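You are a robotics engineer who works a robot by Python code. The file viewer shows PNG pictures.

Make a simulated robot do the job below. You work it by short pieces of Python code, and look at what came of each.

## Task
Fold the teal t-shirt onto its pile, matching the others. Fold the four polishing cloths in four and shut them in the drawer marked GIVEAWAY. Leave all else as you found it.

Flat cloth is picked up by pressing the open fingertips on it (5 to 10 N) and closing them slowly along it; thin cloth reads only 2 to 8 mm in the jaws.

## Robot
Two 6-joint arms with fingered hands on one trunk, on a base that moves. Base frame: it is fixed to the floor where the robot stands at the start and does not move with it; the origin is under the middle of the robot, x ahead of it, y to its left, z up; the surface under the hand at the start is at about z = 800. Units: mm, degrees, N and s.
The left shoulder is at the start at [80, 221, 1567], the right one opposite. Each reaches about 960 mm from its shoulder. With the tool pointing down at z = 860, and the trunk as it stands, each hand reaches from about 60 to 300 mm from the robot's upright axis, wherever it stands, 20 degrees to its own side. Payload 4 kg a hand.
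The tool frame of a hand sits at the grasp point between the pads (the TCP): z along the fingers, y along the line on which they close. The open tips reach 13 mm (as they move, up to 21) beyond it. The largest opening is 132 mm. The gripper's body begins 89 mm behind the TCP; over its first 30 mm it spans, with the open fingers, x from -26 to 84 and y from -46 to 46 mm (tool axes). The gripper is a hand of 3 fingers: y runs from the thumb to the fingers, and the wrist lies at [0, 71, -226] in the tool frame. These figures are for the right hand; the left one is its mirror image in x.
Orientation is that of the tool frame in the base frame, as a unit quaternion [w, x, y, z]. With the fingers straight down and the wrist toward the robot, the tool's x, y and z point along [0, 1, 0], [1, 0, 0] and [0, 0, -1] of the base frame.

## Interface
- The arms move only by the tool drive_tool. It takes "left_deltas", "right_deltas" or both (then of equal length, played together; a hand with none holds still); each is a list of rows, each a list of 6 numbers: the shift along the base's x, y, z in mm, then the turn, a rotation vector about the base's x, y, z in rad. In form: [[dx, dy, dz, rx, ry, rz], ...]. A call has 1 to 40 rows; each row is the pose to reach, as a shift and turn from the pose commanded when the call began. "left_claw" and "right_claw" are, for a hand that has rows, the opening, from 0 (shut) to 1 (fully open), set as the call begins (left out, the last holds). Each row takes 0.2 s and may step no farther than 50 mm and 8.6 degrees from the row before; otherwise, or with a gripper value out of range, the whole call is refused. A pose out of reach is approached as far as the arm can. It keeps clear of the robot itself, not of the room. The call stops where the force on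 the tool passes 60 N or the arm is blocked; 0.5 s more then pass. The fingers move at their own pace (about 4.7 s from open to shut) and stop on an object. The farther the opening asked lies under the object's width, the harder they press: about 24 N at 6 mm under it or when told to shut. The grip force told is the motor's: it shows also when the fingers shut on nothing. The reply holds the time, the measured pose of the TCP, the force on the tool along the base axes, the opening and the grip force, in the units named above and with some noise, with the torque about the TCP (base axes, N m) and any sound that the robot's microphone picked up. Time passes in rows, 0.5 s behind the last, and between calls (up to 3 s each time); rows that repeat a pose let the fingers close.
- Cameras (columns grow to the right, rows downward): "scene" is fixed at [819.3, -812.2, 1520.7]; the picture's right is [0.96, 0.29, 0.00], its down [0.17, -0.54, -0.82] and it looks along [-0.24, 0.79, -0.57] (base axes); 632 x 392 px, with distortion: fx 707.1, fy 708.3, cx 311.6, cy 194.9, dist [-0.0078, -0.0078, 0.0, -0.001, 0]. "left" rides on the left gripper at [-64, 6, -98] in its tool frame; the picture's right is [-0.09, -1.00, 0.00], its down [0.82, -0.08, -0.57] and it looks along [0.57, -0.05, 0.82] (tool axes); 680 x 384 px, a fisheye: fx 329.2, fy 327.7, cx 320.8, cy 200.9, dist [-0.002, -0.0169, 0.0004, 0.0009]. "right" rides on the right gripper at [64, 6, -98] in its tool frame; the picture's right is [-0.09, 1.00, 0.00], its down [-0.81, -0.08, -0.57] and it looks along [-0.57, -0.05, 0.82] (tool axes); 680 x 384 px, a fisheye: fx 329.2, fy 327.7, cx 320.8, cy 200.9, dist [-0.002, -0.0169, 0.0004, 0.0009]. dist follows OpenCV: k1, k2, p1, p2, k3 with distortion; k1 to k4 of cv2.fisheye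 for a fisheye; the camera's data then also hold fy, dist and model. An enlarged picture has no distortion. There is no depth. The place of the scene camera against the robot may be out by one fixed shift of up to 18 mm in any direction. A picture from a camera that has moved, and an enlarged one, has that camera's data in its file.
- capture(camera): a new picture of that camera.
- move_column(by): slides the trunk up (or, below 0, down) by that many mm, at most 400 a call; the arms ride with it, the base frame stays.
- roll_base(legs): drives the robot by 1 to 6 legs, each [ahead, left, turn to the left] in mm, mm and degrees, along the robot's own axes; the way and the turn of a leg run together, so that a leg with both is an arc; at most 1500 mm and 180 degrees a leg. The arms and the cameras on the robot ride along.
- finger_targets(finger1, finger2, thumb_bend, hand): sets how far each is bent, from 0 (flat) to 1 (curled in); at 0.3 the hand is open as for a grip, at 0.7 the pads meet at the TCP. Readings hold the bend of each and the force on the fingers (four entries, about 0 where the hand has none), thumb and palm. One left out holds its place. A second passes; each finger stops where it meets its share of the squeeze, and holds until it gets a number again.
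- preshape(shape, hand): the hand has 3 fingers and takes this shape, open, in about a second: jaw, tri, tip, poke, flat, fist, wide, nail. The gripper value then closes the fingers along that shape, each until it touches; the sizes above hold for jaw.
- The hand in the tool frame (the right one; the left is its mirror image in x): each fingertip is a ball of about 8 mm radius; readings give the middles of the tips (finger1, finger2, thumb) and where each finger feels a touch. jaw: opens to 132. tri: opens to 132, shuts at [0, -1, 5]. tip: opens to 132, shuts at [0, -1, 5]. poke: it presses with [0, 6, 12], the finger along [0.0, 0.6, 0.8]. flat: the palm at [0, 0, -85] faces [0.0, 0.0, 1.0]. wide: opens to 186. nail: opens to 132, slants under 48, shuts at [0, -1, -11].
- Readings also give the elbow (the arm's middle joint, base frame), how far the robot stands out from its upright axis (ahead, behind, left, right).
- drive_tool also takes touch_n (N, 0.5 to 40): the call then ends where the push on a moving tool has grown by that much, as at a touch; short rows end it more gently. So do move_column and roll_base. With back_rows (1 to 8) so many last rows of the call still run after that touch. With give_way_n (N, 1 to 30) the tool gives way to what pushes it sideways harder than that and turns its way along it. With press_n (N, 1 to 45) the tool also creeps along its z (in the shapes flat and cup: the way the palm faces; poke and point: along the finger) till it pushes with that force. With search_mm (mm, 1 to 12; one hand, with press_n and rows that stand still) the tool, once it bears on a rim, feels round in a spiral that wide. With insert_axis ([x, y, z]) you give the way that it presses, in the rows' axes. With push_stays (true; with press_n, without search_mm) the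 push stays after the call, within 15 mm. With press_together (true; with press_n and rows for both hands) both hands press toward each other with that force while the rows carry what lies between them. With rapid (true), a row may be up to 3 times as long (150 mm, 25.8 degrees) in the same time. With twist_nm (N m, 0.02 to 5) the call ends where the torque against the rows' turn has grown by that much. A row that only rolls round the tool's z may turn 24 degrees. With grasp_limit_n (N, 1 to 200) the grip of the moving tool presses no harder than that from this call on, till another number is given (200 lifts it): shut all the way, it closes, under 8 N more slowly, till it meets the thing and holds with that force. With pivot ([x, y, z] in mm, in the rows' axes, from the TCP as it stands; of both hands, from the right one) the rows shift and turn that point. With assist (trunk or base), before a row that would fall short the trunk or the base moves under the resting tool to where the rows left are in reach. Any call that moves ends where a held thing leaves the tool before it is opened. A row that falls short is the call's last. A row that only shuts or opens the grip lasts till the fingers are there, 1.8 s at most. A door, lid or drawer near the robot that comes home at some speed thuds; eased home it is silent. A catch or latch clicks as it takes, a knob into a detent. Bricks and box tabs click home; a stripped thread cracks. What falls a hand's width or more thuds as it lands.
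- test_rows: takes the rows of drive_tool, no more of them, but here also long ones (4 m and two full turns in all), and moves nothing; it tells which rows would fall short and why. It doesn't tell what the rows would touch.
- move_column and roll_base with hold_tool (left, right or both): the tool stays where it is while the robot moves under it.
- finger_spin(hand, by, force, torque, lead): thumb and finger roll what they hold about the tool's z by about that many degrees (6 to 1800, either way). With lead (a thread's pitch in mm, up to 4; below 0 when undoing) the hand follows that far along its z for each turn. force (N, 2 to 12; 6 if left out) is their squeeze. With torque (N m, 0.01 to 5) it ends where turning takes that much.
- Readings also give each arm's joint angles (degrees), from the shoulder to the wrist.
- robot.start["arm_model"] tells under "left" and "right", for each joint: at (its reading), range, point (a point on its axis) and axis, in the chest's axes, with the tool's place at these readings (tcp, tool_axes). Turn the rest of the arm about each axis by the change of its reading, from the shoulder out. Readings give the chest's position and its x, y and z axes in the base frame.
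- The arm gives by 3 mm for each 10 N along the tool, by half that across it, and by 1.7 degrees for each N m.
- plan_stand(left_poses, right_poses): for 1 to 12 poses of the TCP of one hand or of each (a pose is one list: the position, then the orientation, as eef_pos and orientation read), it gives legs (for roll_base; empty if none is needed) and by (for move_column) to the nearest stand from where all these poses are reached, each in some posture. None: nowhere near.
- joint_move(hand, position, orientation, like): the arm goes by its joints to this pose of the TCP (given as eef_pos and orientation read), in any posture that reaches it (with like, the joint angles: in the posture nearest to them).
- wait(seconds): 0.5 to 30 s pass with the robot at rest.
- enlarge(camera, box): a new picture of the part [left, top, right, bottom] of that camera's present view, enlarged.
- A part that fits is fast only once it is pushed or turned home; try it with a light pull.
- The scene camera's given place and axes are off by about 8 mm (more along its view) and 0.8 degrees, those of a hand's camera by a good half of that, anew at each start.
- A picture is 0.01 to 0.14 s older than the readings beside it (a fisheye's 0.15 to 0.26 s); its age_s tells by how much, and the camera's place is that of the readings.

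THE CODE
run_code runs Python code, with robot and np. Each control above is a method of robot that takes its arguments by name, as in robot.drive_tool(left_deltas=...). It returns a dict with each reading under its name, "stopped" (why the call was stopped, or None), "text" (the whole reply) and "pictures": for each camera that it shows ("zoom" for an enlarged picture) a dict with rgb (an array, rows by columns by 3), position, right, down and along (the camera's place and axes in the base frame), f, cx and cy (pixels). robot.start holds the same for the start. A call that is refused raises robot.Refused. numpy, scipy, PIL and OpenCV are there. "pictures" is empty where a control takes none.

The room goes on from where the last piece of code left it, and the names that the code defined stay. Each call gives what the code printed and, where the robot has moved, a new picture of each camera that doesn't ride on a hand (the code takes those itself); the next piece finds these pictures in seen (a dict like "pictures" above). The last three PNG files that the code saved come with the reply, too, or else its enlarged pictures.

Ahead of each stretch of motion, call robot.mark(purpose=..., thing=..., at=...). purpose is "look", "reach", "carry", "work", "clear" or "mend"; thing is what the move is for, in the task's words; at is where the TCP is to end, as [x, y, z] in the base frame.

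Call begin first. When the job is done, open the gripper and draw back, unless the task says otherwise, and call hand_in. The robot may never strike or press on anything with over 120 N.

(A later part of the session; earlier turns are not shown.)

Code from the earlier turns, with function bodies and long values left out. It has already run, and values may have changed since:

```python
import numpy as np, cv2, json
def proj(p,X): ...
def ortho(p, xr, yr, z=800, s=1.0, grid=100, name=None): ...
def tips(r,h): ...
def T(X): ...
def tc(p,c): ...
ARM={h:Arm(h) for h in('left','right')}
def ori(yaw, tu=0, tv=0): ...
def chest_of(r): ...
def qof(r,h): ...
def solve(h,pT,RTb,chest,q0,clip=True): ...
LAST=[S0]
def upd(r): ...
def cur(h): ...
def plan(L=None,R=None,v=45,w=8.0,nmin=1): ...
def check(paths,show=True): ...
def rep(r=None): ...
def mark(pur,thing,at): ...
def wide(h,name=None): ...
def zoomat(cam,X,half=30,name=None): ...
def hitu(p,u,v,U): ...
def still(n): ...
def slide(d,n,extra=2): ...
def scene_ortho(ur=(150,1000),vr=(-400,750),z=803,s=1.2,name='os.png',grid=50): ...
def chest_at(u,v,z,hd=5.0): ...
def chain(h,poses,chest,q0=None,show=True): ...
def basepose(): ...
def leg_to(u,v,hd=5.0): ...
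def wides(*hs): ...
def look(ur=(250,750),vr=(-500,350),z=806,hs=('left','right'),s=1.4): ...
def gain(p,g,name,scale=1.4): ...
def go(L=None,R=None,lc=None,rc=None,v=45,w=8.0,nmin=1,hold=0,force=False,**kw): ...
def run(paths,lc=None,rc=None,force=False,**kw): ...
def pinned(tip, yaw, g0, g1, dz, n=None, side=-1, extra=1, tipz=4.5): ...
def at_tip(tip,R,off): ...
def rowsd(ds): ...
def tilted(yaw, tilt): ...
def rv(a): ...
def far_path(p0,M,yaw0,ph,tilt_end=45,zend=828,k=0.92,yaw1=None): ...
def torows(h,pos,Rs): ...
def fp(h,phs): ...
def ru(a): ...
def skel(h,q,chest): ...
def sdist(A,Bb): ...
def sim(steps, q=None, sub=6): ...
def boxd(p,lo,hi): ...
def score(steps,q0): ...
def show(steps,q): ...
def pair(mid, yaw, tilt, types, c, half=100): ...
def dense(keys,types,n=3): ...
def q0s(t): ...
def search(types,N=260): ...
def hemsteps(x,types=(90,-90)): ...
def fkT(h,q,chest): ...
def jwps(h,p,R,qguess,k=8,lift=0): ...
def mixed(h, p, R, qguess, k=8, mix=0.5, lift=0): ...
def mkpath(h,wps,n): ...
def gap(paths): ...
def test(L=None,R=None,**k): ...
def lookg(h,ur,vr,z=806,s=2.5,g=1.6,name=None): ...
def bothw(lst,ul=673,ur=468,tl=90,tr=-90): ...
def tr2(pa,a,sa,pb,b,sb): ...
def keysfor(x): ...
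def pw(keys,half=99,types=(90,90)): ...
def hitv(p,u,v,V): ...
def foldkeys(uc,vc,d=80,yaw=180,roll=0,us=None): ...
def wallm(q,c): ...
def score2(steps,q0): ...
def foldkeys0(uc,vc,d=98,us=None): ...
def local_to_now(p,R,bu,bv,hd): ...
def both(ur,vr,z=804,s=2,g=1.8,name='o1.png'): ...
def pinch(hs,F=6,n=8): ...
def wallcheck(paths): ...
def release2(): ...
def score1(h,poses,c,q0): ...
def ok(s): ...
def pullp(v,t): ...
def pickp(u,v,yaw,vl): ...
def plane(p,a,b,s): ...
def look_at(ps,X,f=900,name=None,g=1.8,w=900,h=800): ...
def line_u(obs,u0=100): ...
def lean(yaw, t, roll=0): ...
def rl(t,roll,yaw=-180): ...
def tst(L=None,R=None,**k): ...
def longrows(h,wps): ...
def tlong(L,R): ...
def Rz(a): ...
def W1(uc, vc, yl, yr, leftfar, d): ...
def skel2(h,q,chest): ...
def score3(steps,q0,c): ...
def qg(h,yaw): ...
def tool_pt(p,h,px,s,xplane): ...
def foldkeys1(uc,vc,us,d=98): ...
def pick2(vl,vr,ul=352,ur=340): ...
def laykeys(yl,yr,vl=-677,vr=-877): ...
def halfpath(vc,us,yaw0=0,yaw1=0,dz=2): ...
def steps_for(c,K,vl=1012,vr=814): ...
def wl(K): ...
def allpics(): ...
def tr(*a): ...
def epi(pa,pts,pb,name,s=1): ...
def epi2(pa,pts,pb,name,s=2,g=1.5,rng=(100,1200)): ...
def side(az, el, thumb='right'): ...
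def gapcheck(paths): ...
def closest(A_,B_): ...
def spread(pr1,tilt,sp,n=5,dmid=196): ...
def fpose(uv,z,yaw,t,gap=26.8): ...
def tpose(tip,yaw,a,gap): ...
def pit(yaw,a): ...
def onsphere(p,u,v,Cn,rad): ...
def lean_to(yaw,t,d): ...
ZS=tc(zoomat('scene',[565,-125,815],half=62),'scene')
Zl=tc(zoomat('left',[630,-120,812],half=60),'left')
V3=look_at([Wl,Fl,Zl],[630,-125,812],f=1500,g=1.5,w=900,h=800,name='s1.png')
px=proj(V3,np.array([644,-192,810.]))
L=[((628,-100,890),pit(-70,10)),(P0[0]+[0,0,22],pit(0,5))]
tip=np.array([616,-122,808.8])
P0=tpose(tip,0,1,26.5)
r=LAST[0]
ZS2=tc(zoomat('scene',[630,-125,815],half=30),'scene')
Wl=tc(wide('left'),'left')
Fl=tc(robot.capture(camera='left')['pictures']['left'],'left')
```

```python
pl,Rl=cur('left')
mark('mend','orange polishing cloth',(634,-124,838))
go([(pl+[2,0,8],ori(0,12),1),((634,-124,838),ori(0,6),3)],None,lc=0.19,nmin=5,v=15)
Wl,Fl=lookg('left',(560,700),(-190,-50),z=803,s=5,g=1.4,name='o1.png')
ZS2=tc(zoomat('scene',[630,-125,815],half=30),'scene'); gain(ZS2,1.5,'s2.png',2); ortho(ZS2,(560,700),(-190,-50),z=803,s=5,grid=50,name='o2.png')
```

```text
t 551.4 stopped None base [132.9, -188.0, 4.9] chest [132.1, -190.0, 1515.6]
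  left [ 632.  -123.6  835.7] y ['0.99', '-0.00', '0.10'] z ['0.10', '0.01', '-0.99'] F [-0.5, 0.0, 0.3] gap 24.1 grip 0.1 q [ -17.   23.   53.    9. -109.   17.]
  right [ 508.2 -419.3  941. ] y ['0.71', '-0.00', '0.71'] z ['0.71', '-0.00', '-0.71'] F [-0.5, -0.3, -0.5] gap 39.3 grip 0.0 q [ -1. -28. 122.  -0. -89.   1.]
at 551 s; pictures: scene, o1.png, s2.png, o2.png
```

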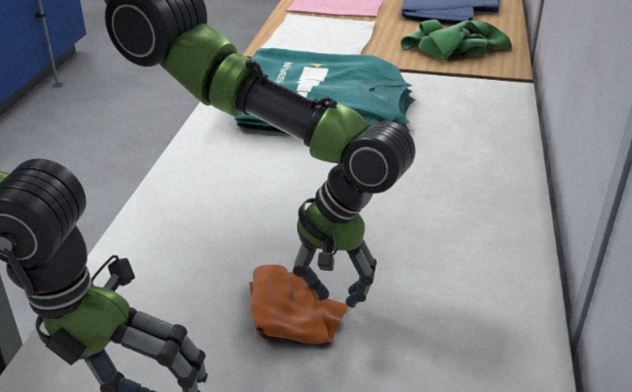

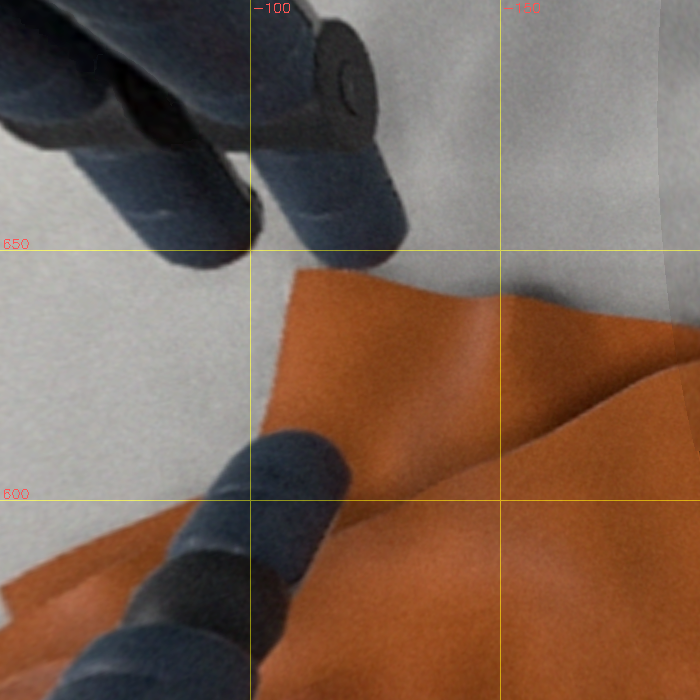

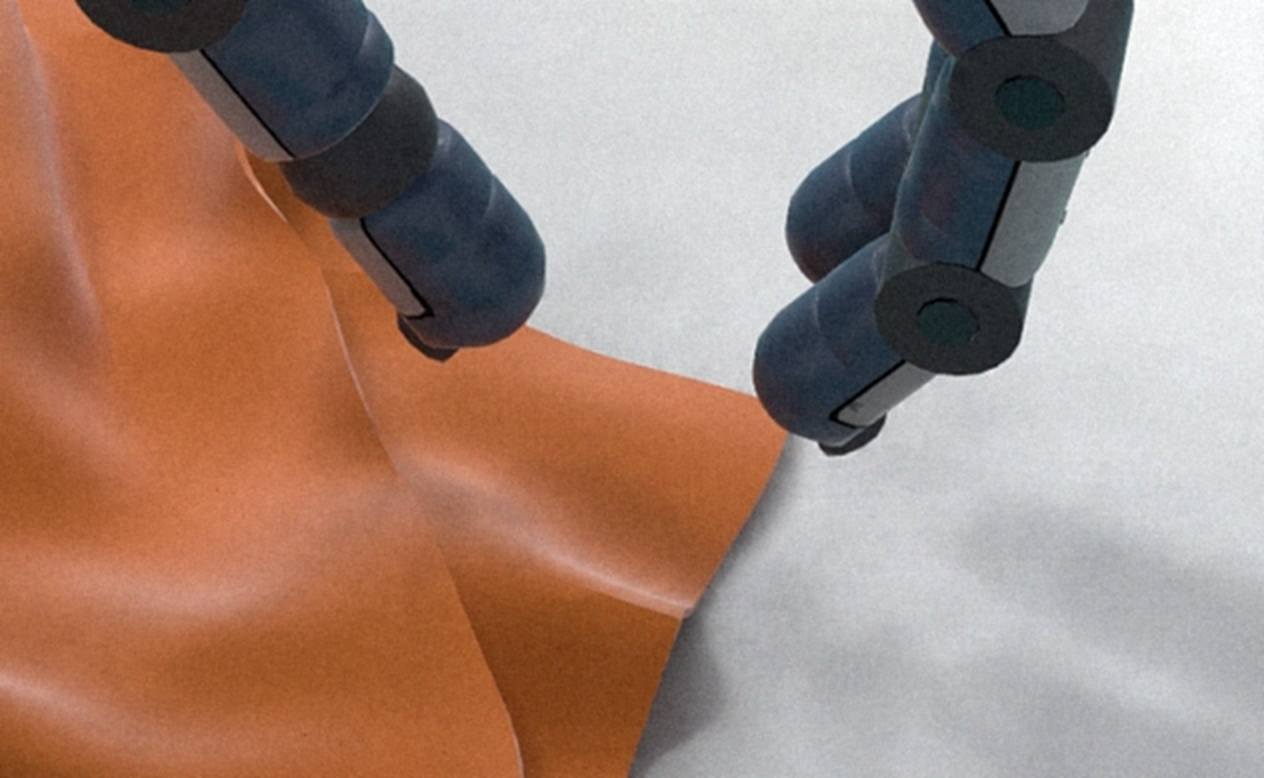

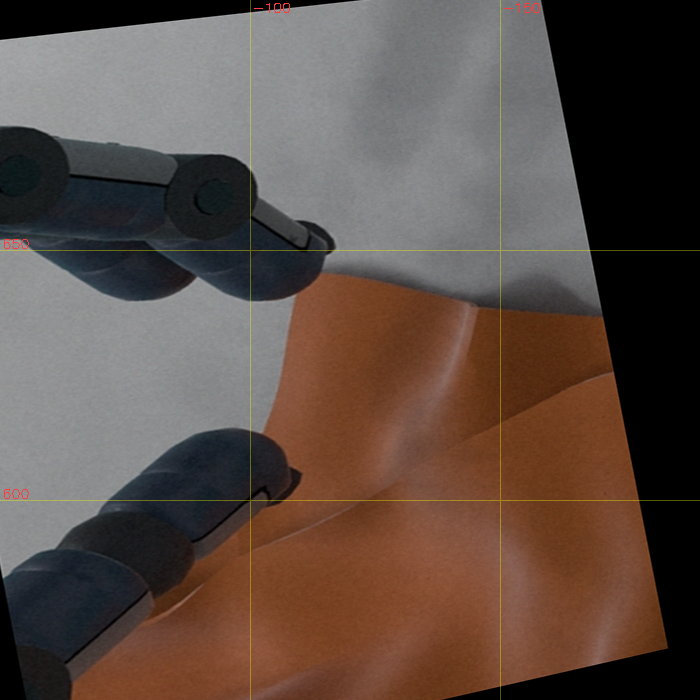

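```python
mark('mend','orange polishing cloth',(621,-126,816))
go([((621,-126,826),ori(-8,2)),((621,-126,817),ori(-8,1))],None,lc=18/132,v=9)
r=upd(robot.drive_tool(left_deltas=still(4),press_n=6)); print(r['left_ft_force'],cur('left')[0],T(tips(r,'left')).round(1).tolist())
r=upd(robot.drive_tool(left_deltas=slide([-7,1,0],3,4),left_claw=0,press_n=6,grasp_limit_n=20)); rep(r); print(r['left_fingertips'])
ZS2=tc(zoomat('scene',[625,-125,815],half=30),'scene'); gain(ZS2,1.5,'s2.png',2)
Wl=tc(wide('left'),'left'); Fl=tc(robot.capture(camera='left')['pictures']['left'],'left')
V2=look_at([Wl,Fl],cur('left')[0],f=750,g=1.7,w=900,h=800,name='s3.png')
```

```text
t 552.9 stopped None base [132.9, -188.0, 4.9] chest [132.2, -190.0, 1515.7]
  left [ 621.5 -126.   817.6] y ['0.99', '-0.14', '0.02'] z ['0.02', '-0.00', '-1.00'] F [-0.1, 0.5, 2.2] gap 18.1 grip 0.1 q [ -18.   29.   40.    6. -107.    9.]
  right [ 508.3 -419.4  941. ] y ['0.71', '-0.00', '0.71'] z ['0.71', '-0.00', '-0.71'] F [-0.4, -0.6, -0.5] gap 39.3 grip 0.0 q [ -1. -28. 122.  -0. -89.   1.]
[-1.0, 0.4, 6.6] [ 621.6 -126.1  817.4] [[637.0, -140.6, 812.2], [640.2, -116.5, 812.5], [603.7, -123.3, 813.2]]
t 555.4 stopped None base [133.0, -188.0, 4.9] chest [131.7, -190.0, 1515.6]
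  left [ 615.  -125.7  817. ] y ['0.99', '-0.14', '0.02'] z ['0.02', '-0.00', '-1.00'] F [0.3, 0.3, 4.1] gap 0.0 grip 20.5 q [ -18.   27.   43.    6. -108.   10.]
  right [ 508.  -419.4  941. ] y ['0.71', '-0.00', '0.71'] z ['0.71', '-0.00', '-0.71'] F [-0.5, -0.4, -0.4] gap 39.3 grip 0.0 q [ -1. -28. 122.  -0. -89.   1.]
[[-12.2, 4.2, 5.9], [11.3, 4.6, 5.2], [0.3, -5.7, 3.7]]
at 555 s; pictures: scene, s2.png, s3.png
```

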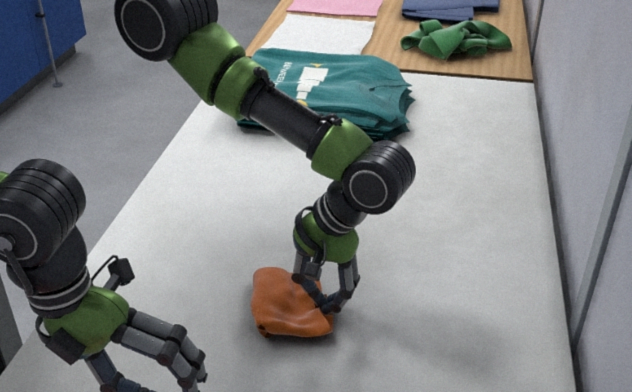

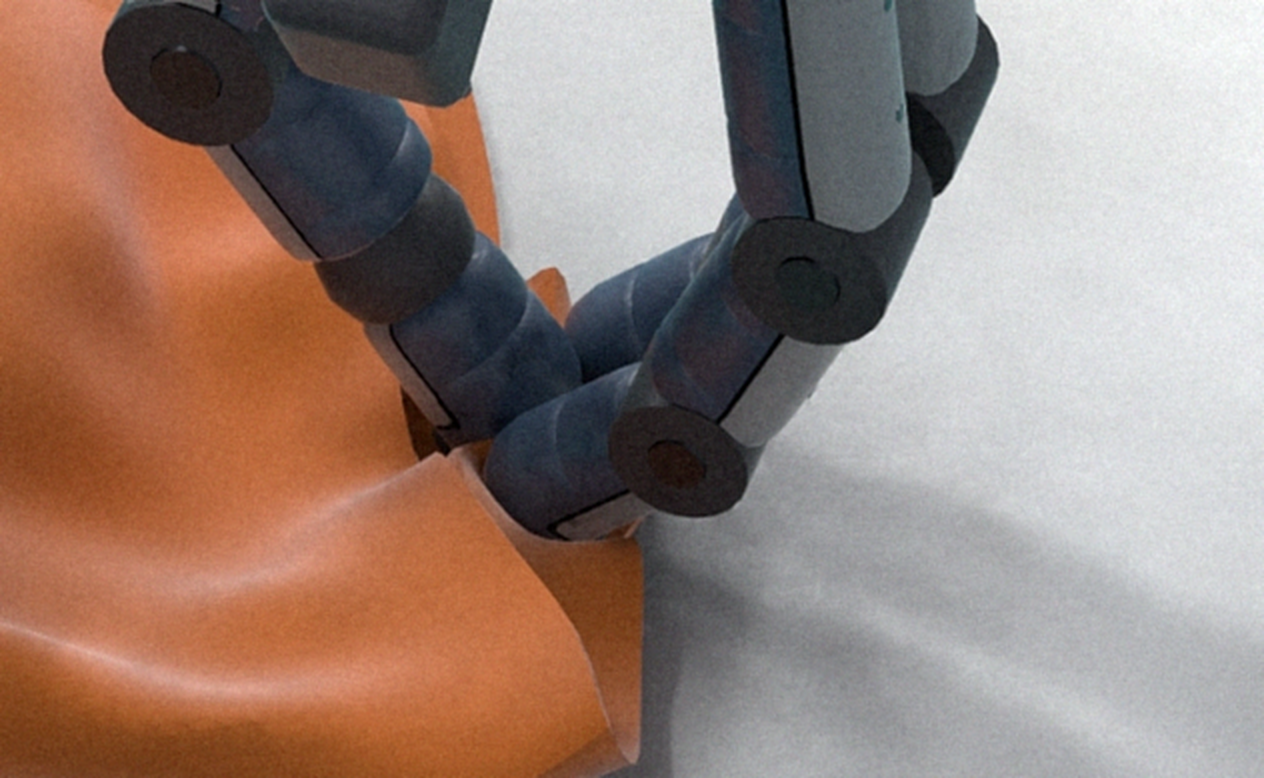

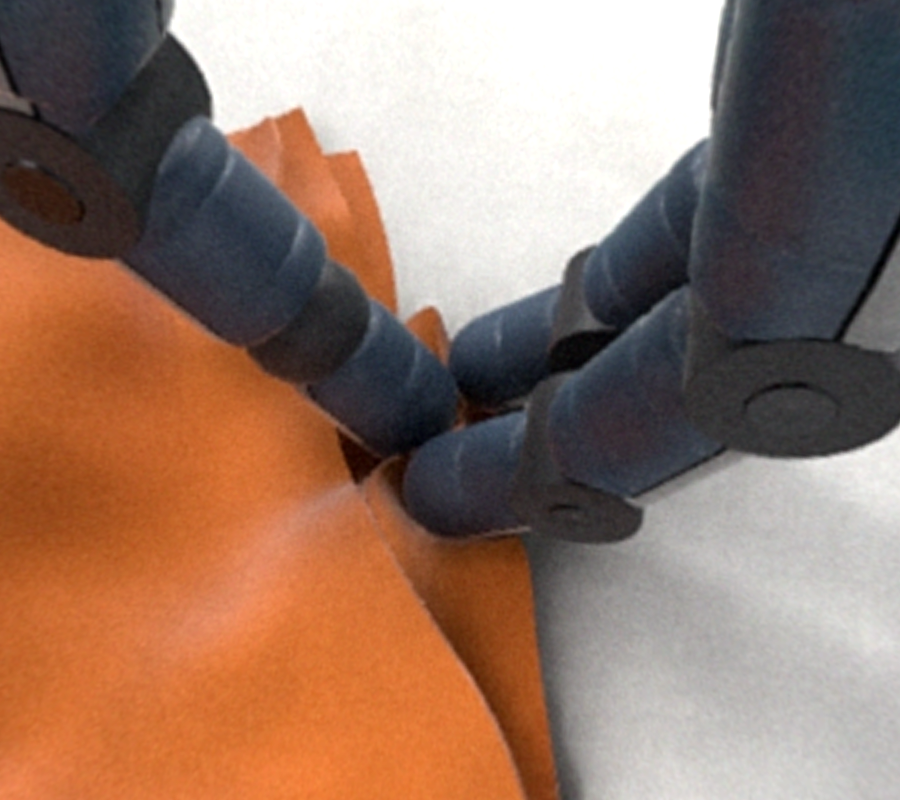

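```python
pL=tc(robot.capture(camera='left')['pictures']['left'],'left'); gain(pL,1.5,'a.png',1.5)
pR=tc(robot.capture(camera='right')['pictures']['right'],'right'); gain(pR,1.5,'b.png',1.5)
z=zoomat('scene',[580,-126,820],half=70,name='c.png')
print(cur('left'),cur('right'),basepose())
print({k:v for k,v in LAST[0].items() if k not in('pictures','text')})
```

```text
(array([ 615. , -125.7,  817. ]), array([[ 0.1,  1. ,  0. ],
       [ 1. , -0.1, -0. ],
       [-0. ,  0. , -1. ]])) (array([ 508. , -419.4,  941. ]), array([[ 0. ,  0.7,  0.7],
       [ 1. , -0. , -0. ],
       [-0. ,  0.7, -0.7]])) (array([ 116.1, -198.9]), 4.9)
{'stopped': None, 't': 555.4, 'left_eef_pos': [623.6, -71.6, 817.0], 'left_orientation': [0.006, 0.725, 0.689, 0.005], 'left_ft_force': [0.3, 0.3, 4.1], 'left_wrist_torque': [0.01, -0.03, 0.01], 'left_finger_gap': 0.0, 'left_gripper_force': 20.5, 'left_shape': 'jaw', 'left_bend': [0.71, 0.71, 0.7], 'left_finger forces': [0.0, 0.0, 0.0, 0.0, 0.1, 0.1], 'left_fingertips': [[-12.2, 4.2, 5.9], [11.3, 4.6, 5.2], [0.3, -5.7, 3.7]], 'left_joint angles': [-17.7, 27.0, 0.0, 42.7, 6.5, -108.2, 9.6], 'left_elbow': [389.0, -7.0, 1199.0], 'right_eef_pos': [542.6, -373.5, 941.0], 'right_orientation': [0.26, 0.626, 0.679, 0.282], 'right_ft_force': [-0.5, -0.4, -0.4], 'right_wrist_torque': [0.08, -0.11, -0.05], 'right_finger_gap': 39.3, 'right_gripper_force': 0.0, 'right_shape': 'jaw', 'right_bend': [0.58, 0.58, 0.58], 'right_finger forces': [0.0, 0.1, 0.0, 0.0, 0.1, 0.0], 'right_fingertips': [[12.1, 28.8, 5.1], [-12.2, 27.8, 4.9], [0.3, -29.5, 3.3]], 'right_joint angles': [-0.8, -27.6, 0.0, 121.5, -0.2, -88.7, 1.2], 'right_elbow': [89.0, -417.0, 1166.0], 'trunk travel left (down, up)': [-768.0, 72.0], 'robot x, y, heading': [133.0, -188.0, 4.9], 'stands out': [630.0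, 290.0, 310.0, 290.0], 'chest position': [131.7, -190.0, 1515.6], 'chest axes': [[0.9961, 0.0884, -0.0014], [-0.0884, 0.9961, 0.0004], [0.0014, -0.0003, 1.0]], 'arm_model': {'left': {'at': [2.93, 45.74, 0.0, 30.42, -1.91, -115.88, -3.27], 'range': [[-107.0, 107.0], [-66.0, 124.0], [0.0, 0.0], [2.0, 147.0], [-164.0, 164.0], [-115.0, 115.0], [-172.0, 172.0]], 'point': [[74.2, 220.7, 104.0], [74.6, 220.7, 0.4], [155.3, 224.8, -77.8], [370.0, 235.8, -233.1], [467.3, 240.8, -295.8], [693.0, 252.3, -350.6], [648.4, 252.1, -404.6]], 'axis': [[-0.0035, -0.0001, 1.0], [0.0511, -0.9987, 0.0001], [0.0, 0.0, 0.0], [0.0511, -0.9987, 0.0001], [-0.9705, -0.0496, 0.2359], [0.0432, -0.9985, -0.0323], [0.637, 0.0027, 0.7709]], 'slides': [False, False, False, False, False, False, False], 'tcp': [624.0, 251.5, -576.8], 'tool_axes': [[0.0008, 1.0, -0.0041], [1.0, -0.0008, 0.0075], [0.0075, -0.0041, -1.0]]}, 'right': {'at': [0.56, 27.52, 0.0, 47.45, -0.42, -114.82, -0.55], 'range': [[-107.0, 107.0], [-66.0, 124.0], [0.0, 0.0], [2.0, 147.0], [-164.0, 164.0], [-115.0, 115.0], [-172.0, 172.0]], 'point': [[74.2, -221.0, 104.0], [74.6, -220.9, 0.4], [126.9, -221.5, -99.2], [282.6, -223.0, -313.9], [378.6, -223.9, -378.6], [603.5, -226.1, -438.2], [558.8, -226.1, -492.1]], 'axis': [[0.0035, 0.0001, -1.0], [-0.0098, -1.0, -0.0001], [0.0, 0.0, 0.0], [-0.0098, -1.0, -0.0001], [0.9666, -0.0095, -0.256], [-0.008, -0.9999, 0.007], [-0.6382, -0.0003, -0.7698]], 'slides': [False, False, False, False, False, False, False], 'tcp': [534.1, -226.3, -664.2], 'tool_axes': [[0.0005, 1.0, -0.0009], [1.0, -0.0005, 0.0059], [0.0059, -0.0009, -1.0]]}}, 'right hand out of reach, approached as far as the arm can': 'row 8 (row 8: joint 5 at its end (1 is at the shoulder); short by 5.0 mm and 4.0 degrees)', "left joints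 allow a turn about the tool's z of": [180.0, -160.0], "right joints allow a turn about the tool's z of": [40.0, -170.0], 'left_mean force': [0.48, 0.44, 6.08], 'right_mean force': [-0.54, -0.61, -0.39], '0.48 times; it has an f, cx and cy of its own': '', 'left_touch': [[-13.4, 23.6, 13.1], [10.0, 22.7, 14.0], None], 'right_touch': [[13.4, 22.9, 13.8], [-9.8, 23.4, 13.7], [1.5, -24.0, 13.4]], 'stopped in row 1 (right hand)': 'the held thing left the tool; the commanded pose is now the measured one'}
at 555 s; pictures: a.png, b.png, c.png
```

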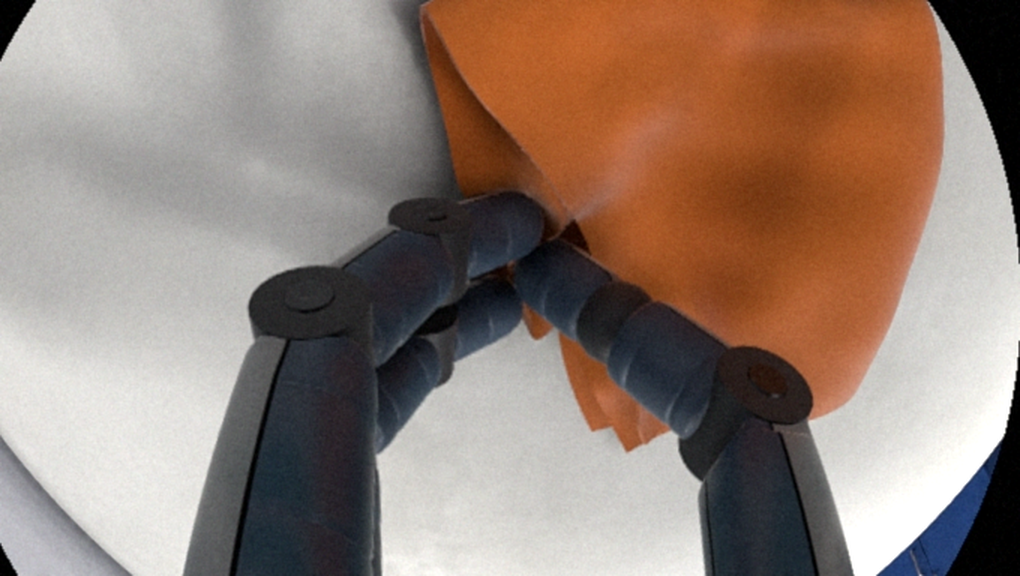

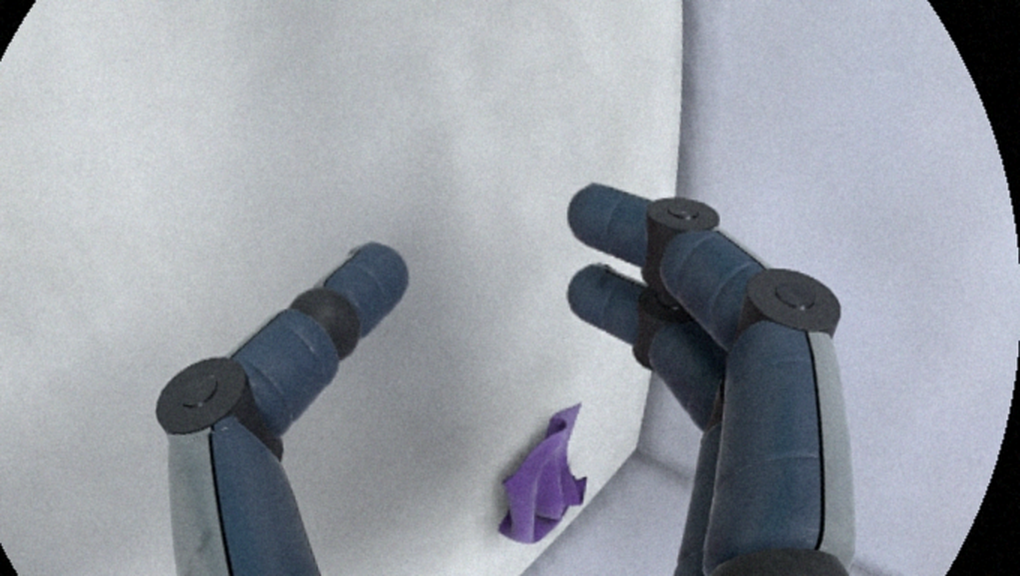

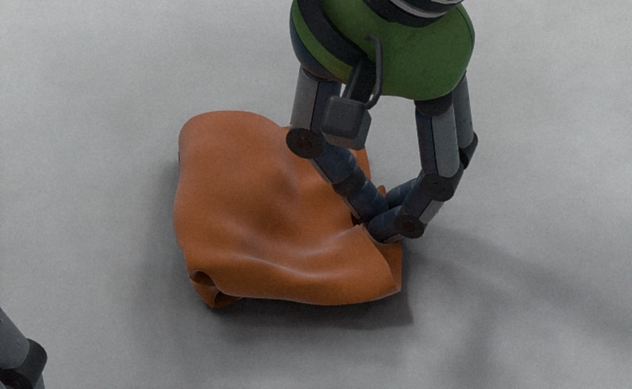

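```python
mark('mend','orange polishing cloth',[650,-79,1175])
r=go(L=[([613,-126,832],ori(-7,3)),([605,-126,880],ori(-4,14))],v=14,w=4)
print(r['left_fingertips'])
pL=tc(robot.capture(camera='left')['pictures']['left'],'left'); gain(pL,1.5,'a.png',1.5)
z=zoomat('scene',[580,-126,850],half=70,name='c.png')
```

```text
t 557.4 stopped None base [132.9, -188.0, 4.9] chest [131.7, -189.9, 1515.6]
  left [ 604.  -125.6  878.5] y ['0.97', '-0.07', '0.24'] z ['0.24', '0.00', '-0.97'] F [0.2, -0.1, 0.8] gap 0.0 grip 20.2 q [ -20.   11.   79.    6. -115.   17.]
  right [ 508.3 -419.3  940.9] y ['0.71', '-0.00', '0.71'] z ['0.71', '-0.00', '-0.71'] F [-0.6, -0.7, -0.4] gap 39.3 grip 0.0 q [ -1. -28. 121.  -0. -89.   1.]
[[-12.1, 4.1, 4.9], [11.3, 4.6, 5.2], [0.3, -5.7, 3.7]]
at 558 s; pictures: scene, a.png, c.png
```

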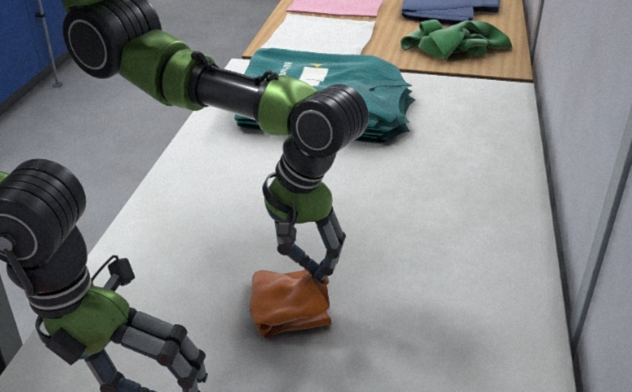

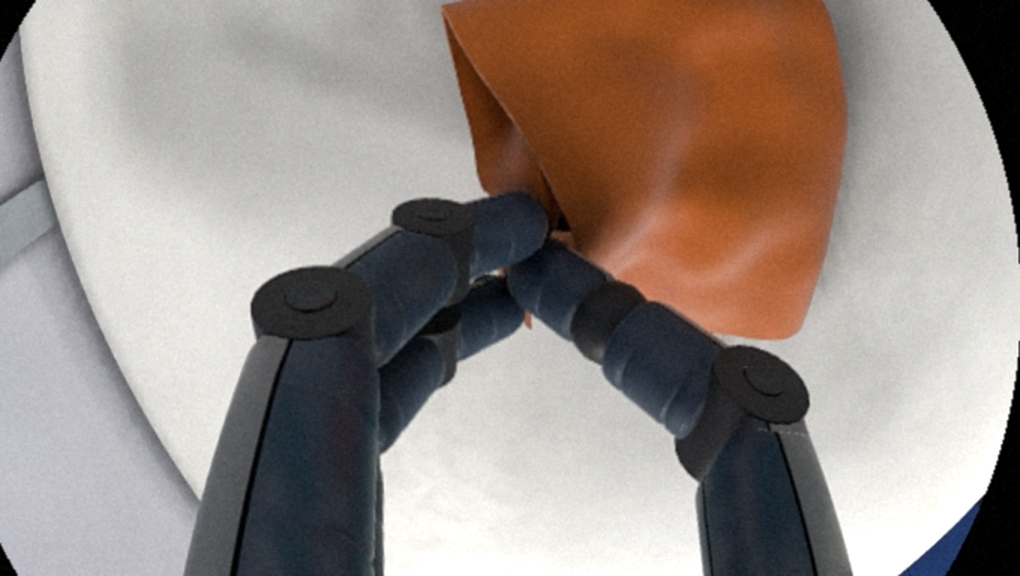

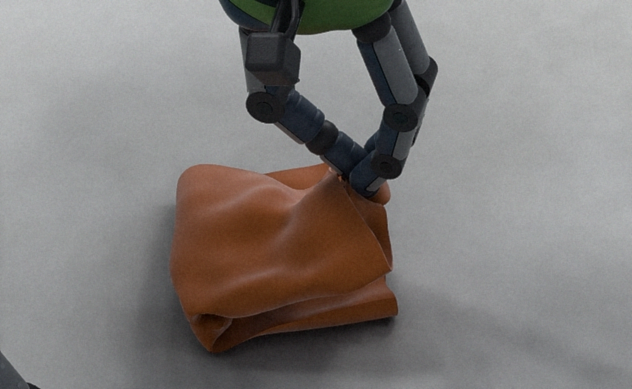

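```python
L=[([598,-122,940],pit(3,33)),([604,-110,1030],pit(14,52)),([628,-93,1120],pit(25,68)),([650,-79,1178],pit(32,76))]
rows,paths=plan(L,None,22,5); check(paths); print(gapcheck(paths)); print(tst(L,None,v=22,w=5))
```

```text
left n 21 max err 0 min margin 1 q min [ -36.   -7.   80.  -34. -114.   18.] max [ -20.   11.  122.    6. -102.   53.] end [ -36.    2.  122.  -34. -105.   53.]
150.0499135799259
every row is in reach
at 561 s; pictures: scene
```

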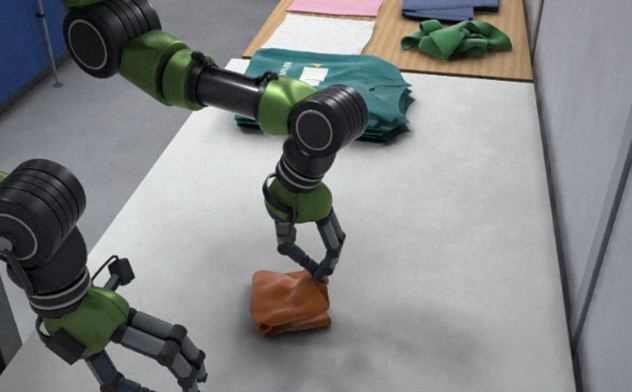

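```python
r=go(L=L,v=22,w=5)
print(r['left_fingertips'])
z=zoomat('scene',[640,-79,1020],half=150,name='c.png')
Wd=tc(wide('right'),'right'); gain(Wd,1.5,'b.png',1.3)
```

```text
t 568.1 stopped None base [132.9, -188.0, 4.9] chest [131.1, -190.0, 1515.6]
  left [ 649.9  -78.9 1177.5] y ['0.20', '0.13', '0.97'] z ['0.82', '0.51', '-0.24'] F [-0.4, -0.6, 2.2] gap 0.0 grip 20.3 q [ -36.    1.  123.  -34. -105.   53.]
  right [ 508.1 -419.3  940.9] y ['0.71', '-0.00', '0.71'] z ['0.71', '-0.00', '-0.71'] F [-0.7, -0.8, -0.7] gap 39.3 grip 0.1 q [ -1. -28. 121.  -0. -89.   1.]
[[-12.1, 4.1, 4.9], [11.3, 4.6, 5.2], [0.5, -5.2, 3.6]]
at 568 s; pictures: scene, c.png, b.png
```

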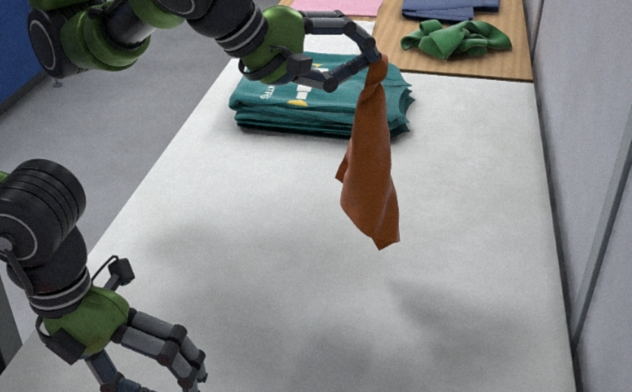

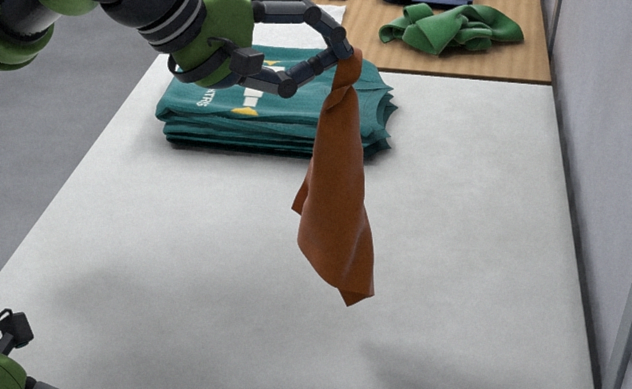

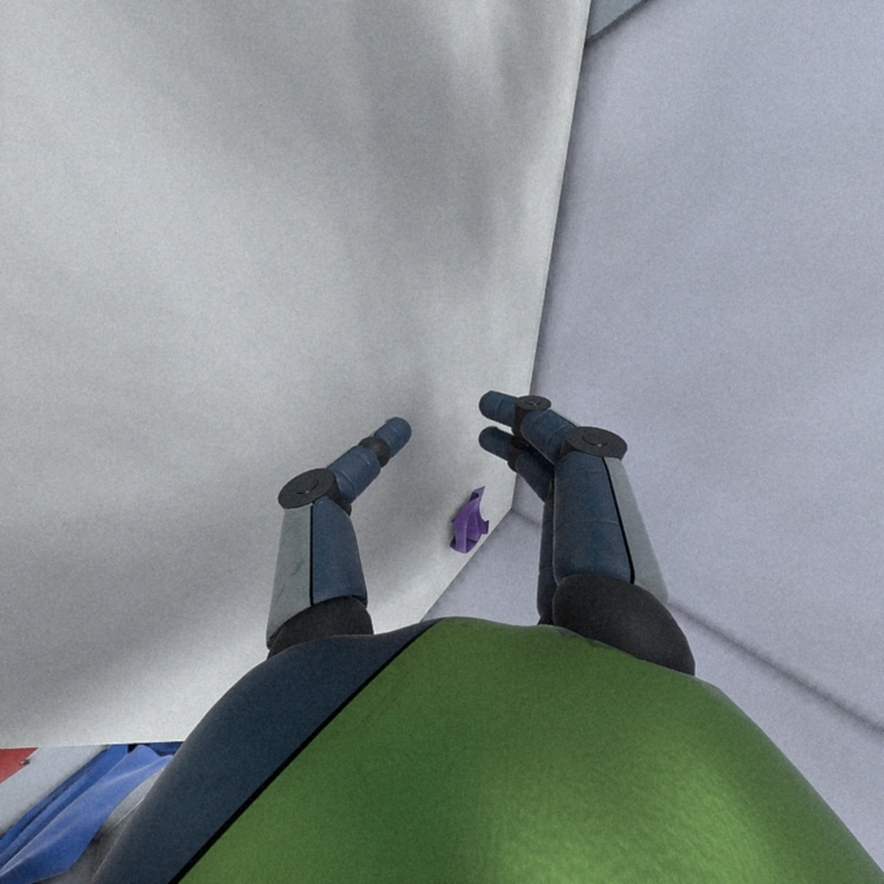

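```python
S1=tc(zoomat('scene',[640,-79,960],half=65),'scene'); gain(S1,1.5,'c.png',1.6)
S2=tc(zoomat('scene',[650,-79,1120],half=55),'scene'); gain(S2,1.5,'a.png',1.6)
WL=tc(wide('left'),'left'); gain(WL,1.6,'b.png',1.3)
print(S1['rgb'].shape, WL['position'])
```

```text
(389, 632, 3) [ 607.5 -175.2 1215.1]
at 571 s; pictures: c.png, a.png, b.png
```

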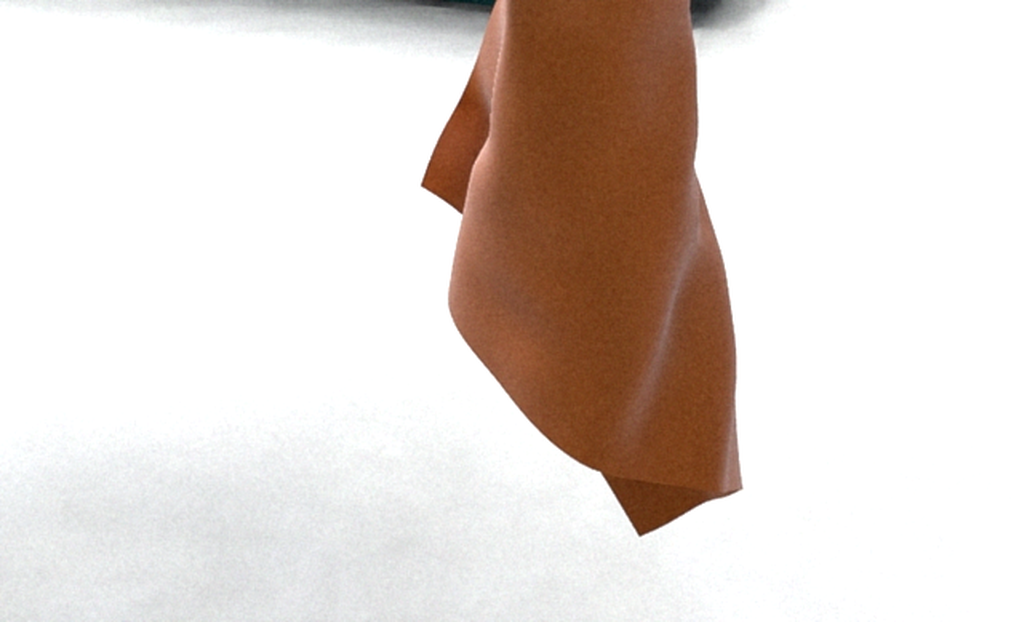

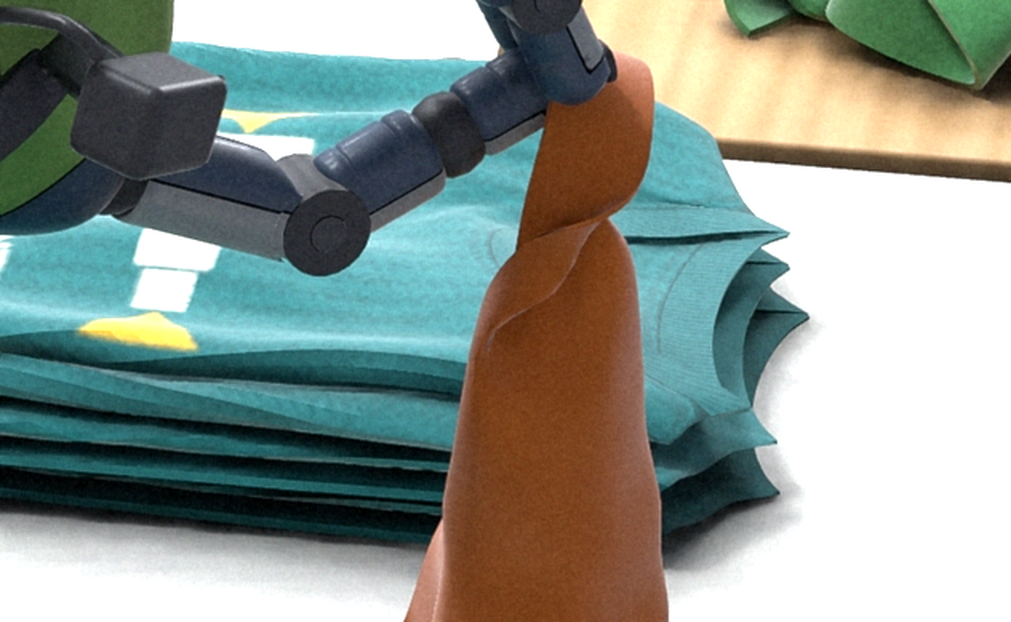

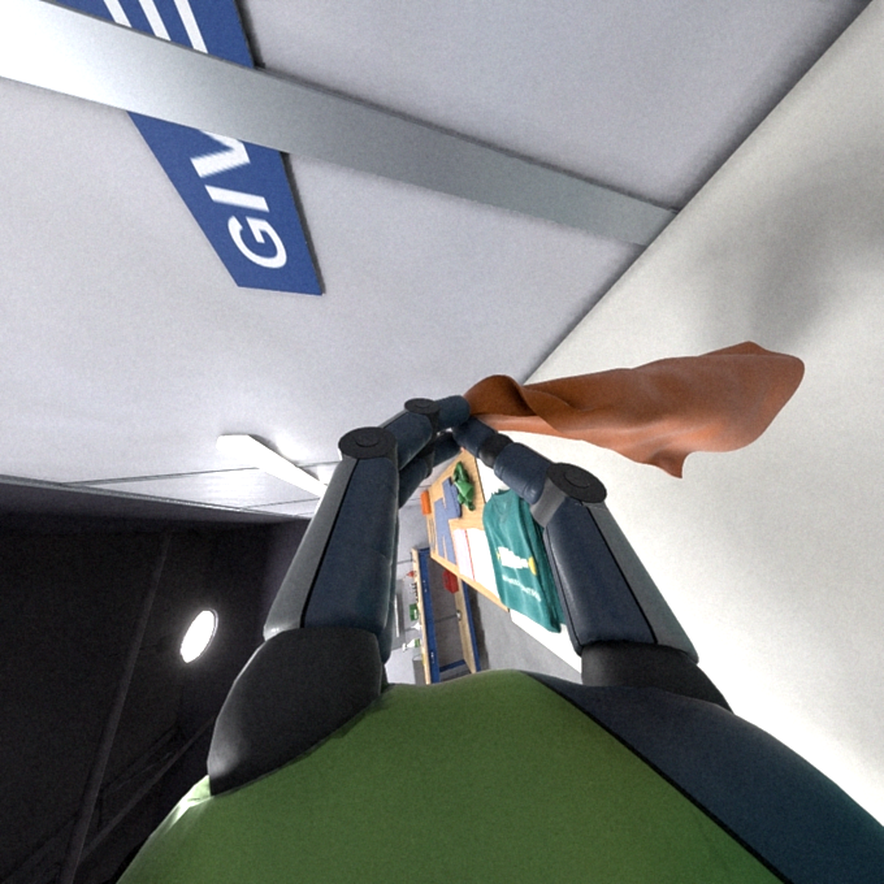

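```python
C=tr((S1,421/1.6,186/1.6),(WL,682/1.3,477/1.3))
FL=tc(robot.capture(camera='left')['pictures']['left'],'left')
ZL=tc(robot.enlarge(camera='left',box=[340,110,680,300])['pictures']['zoom'],'left'); gain(ZL,1.8,'b.png',1.6)
S1b=tc(zoomat('scene',[640,-79,960],half=65),'scene'); gain(S1b,1.5,'c.png',1.6)
```

```text
[610.9 -56.9 985.3] [0.3 0.3]
at 571 s; pictures: b.png, c.png
```

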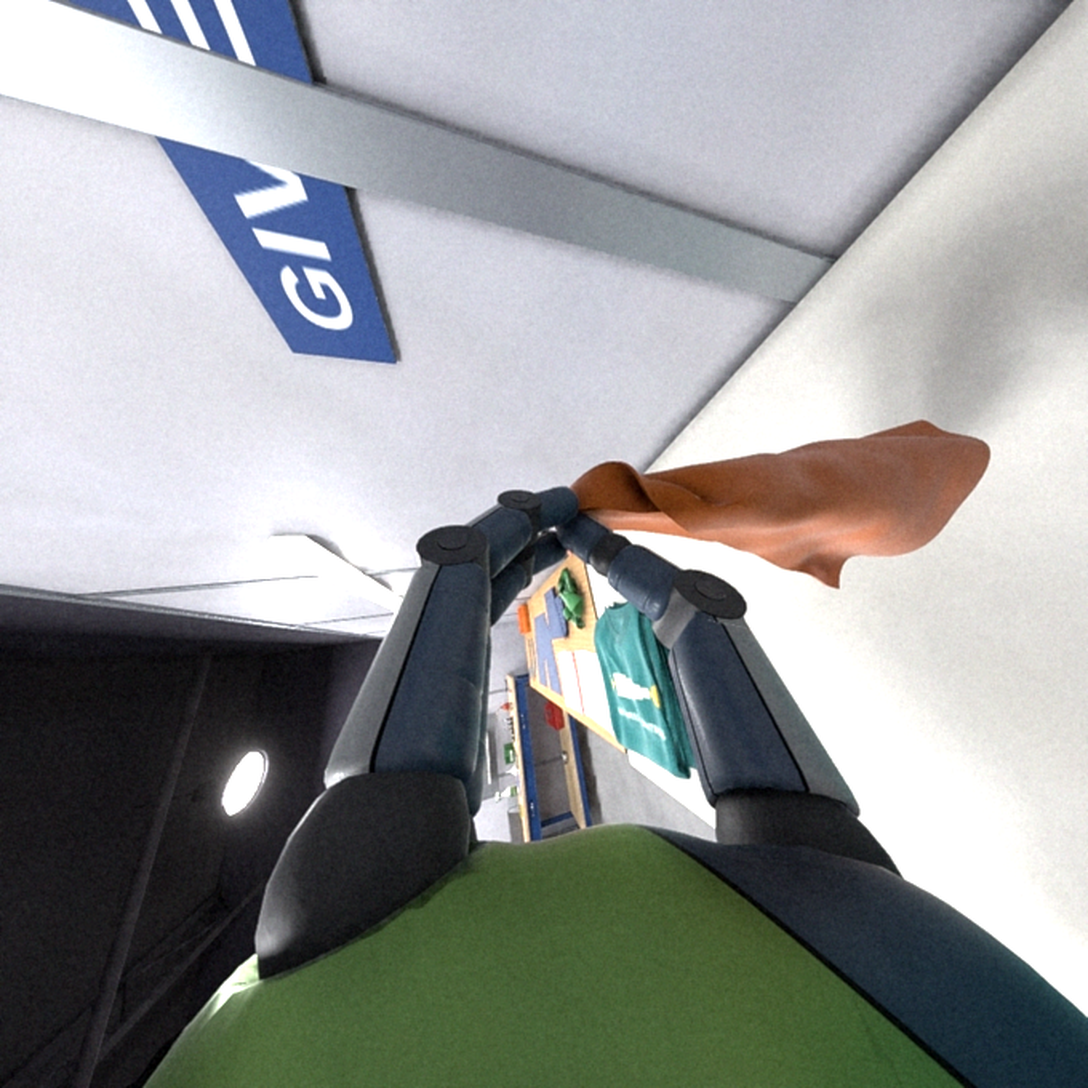

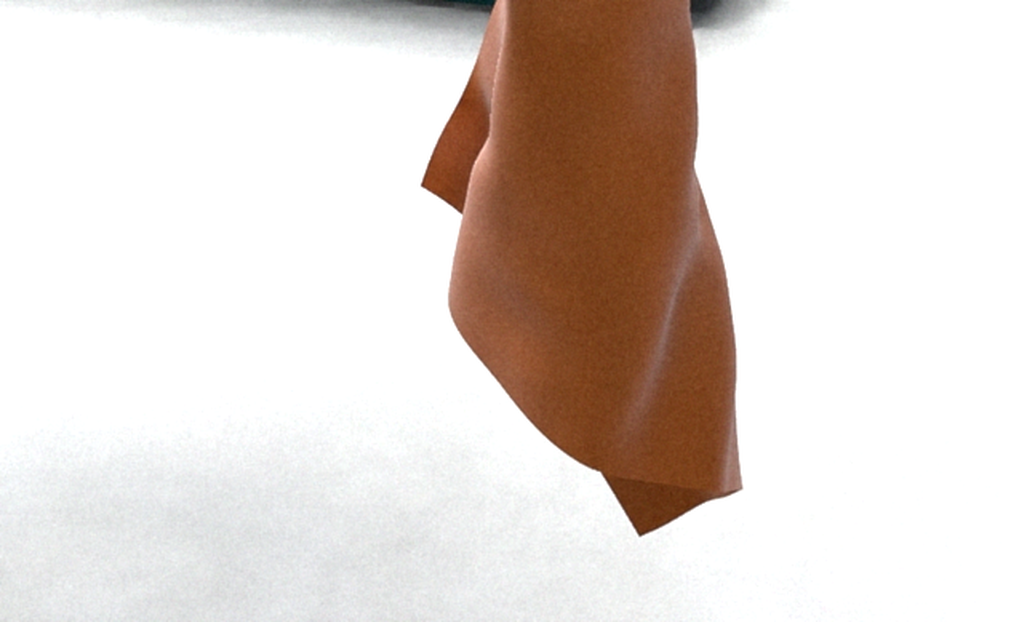

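```python
c=chest_of(LAST[0]); qL=qof(LAST[0],'left'); qR=qof(LAST[0],'right')
for yw,dv in [(32,0),(45,0),(55,0),(55,40),(65,40)]:
    q,e=solve('left',np.array([650,-79+dv,1178.]),pit(yw,76),c,qL)
    a=np.radians(yw-32); Cn=np.array([650,-79+dv,0])+Rz(yw-32)@(C-[650,-79,0])
    for az in (10,0,-15):
        Rr=side(az,24,'left')
        rows,paths=plan(None,[([520,-300,985],ori(0,50)),(Cn-90*Rr[:,2],Rr),(Cn+8*Rr[:,2],Rr)],45,8)
        qq=qR.copy(); mm=999; gm=999
        for p,R_ in zip(*paths['right']):
            qq,e2=solve('right',p,R_,c,qq); mm=min(mm,ARM['right'].margin(qq)); gm=min(gm,sdist(skel('left',q,c),skel('right',qq,c)))
        print(yw,dv,az,'L',q.round(),round(e),'R',qq.round(),round(e2),'margin',round(mm),'gap',round(gm))
```

```text
32 0 10 L [ -35.    2.  122.  -34. -105.   53.] 0 R [-48.  -4.  89.  19. -14.  86.] 0 margin 22 gap -8
32 0 0 L [ -35.    2.  122.  -34. -105.   53.] 0 R [-53.  -1.  86. -36. -17. 144.] 0 margin 15 gap -45
32 0 -15 L [ -35.    2.  122.  -34. -105.   53.] 0 R [-59.   5.  79. -65. -33. 173.] 18 margin -1 gap -83
45 0 10 L [ -37.    8.  114.  -39. -111.   64.] 0 R [-47.  -5.  90.  21. -15.  84.] 0 margin 22 gap -26
45 0 0 L [ -37.    8.  114.  -39. -111.   64.] 0 R [-52.  -3.  88. -35. -17. 143.] 0 margin 15 gap -57
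45 0 -15 L [ -37.    8.  114.  -39. -111.   64.] 0 R [-59.   3.  81. -64. -33. 173.] 15 margin -1 gap -86
55 0 10 L [ -38.   13.  108.  -41. -116.   73.] 0 R [-46.  -6.  91.  24. -15.  81.] 0 margin 22 gap -32
55 0 0 L [ -38.   13.  108.  -41. -116.   73.] 0 R [-52.  -4.  89. -33. -16. 141.] 0 margin 15 gap -57
55 0 -15 L [ -38.   13.  108.  -41. -116.   73.] 0 R [-58.   2.  83. -64. -33. 173.] 13 margin -1 gap -82
55 40 10 L [ -33.   10.  112.  -40. -114.   69.] 0 R [-51.  -1.  87.   8. -14.  98.] 0 margin 22 gap -42
55 40 0 L [ -33.   10.  112.  -40. -114.   69.] 0 R [-56.   1.  84. -43. -18. 152.] 0 margin 12 gap -68
55 40 -15 L [ -33.   10.  112.  -40. -114.   69.] 0 R [-61.   8.  76. -67. -35. 173.] 28 margin -1 gap -93
65 40 10 L [ -33.   15.  105.  -41. -116.   77.] 12 R [-50.  -2.  88.  11. -14.  95.] 0 margin 22 gap -39
65 40 0 L [ -33.   15.  105.  -41. -116.   77.] 12 R [-55.   0.  85. -41. -18. 150.] 0 margin 13 gap -62
65 40 -15 L [ -33.   15.  105.  -41. -116.   77.] 12 R [-61.   7.  77. -66. -34. 173.] 25 margin -1 gap -88
at 571 s; pictures: none, as the robot has not moved
```

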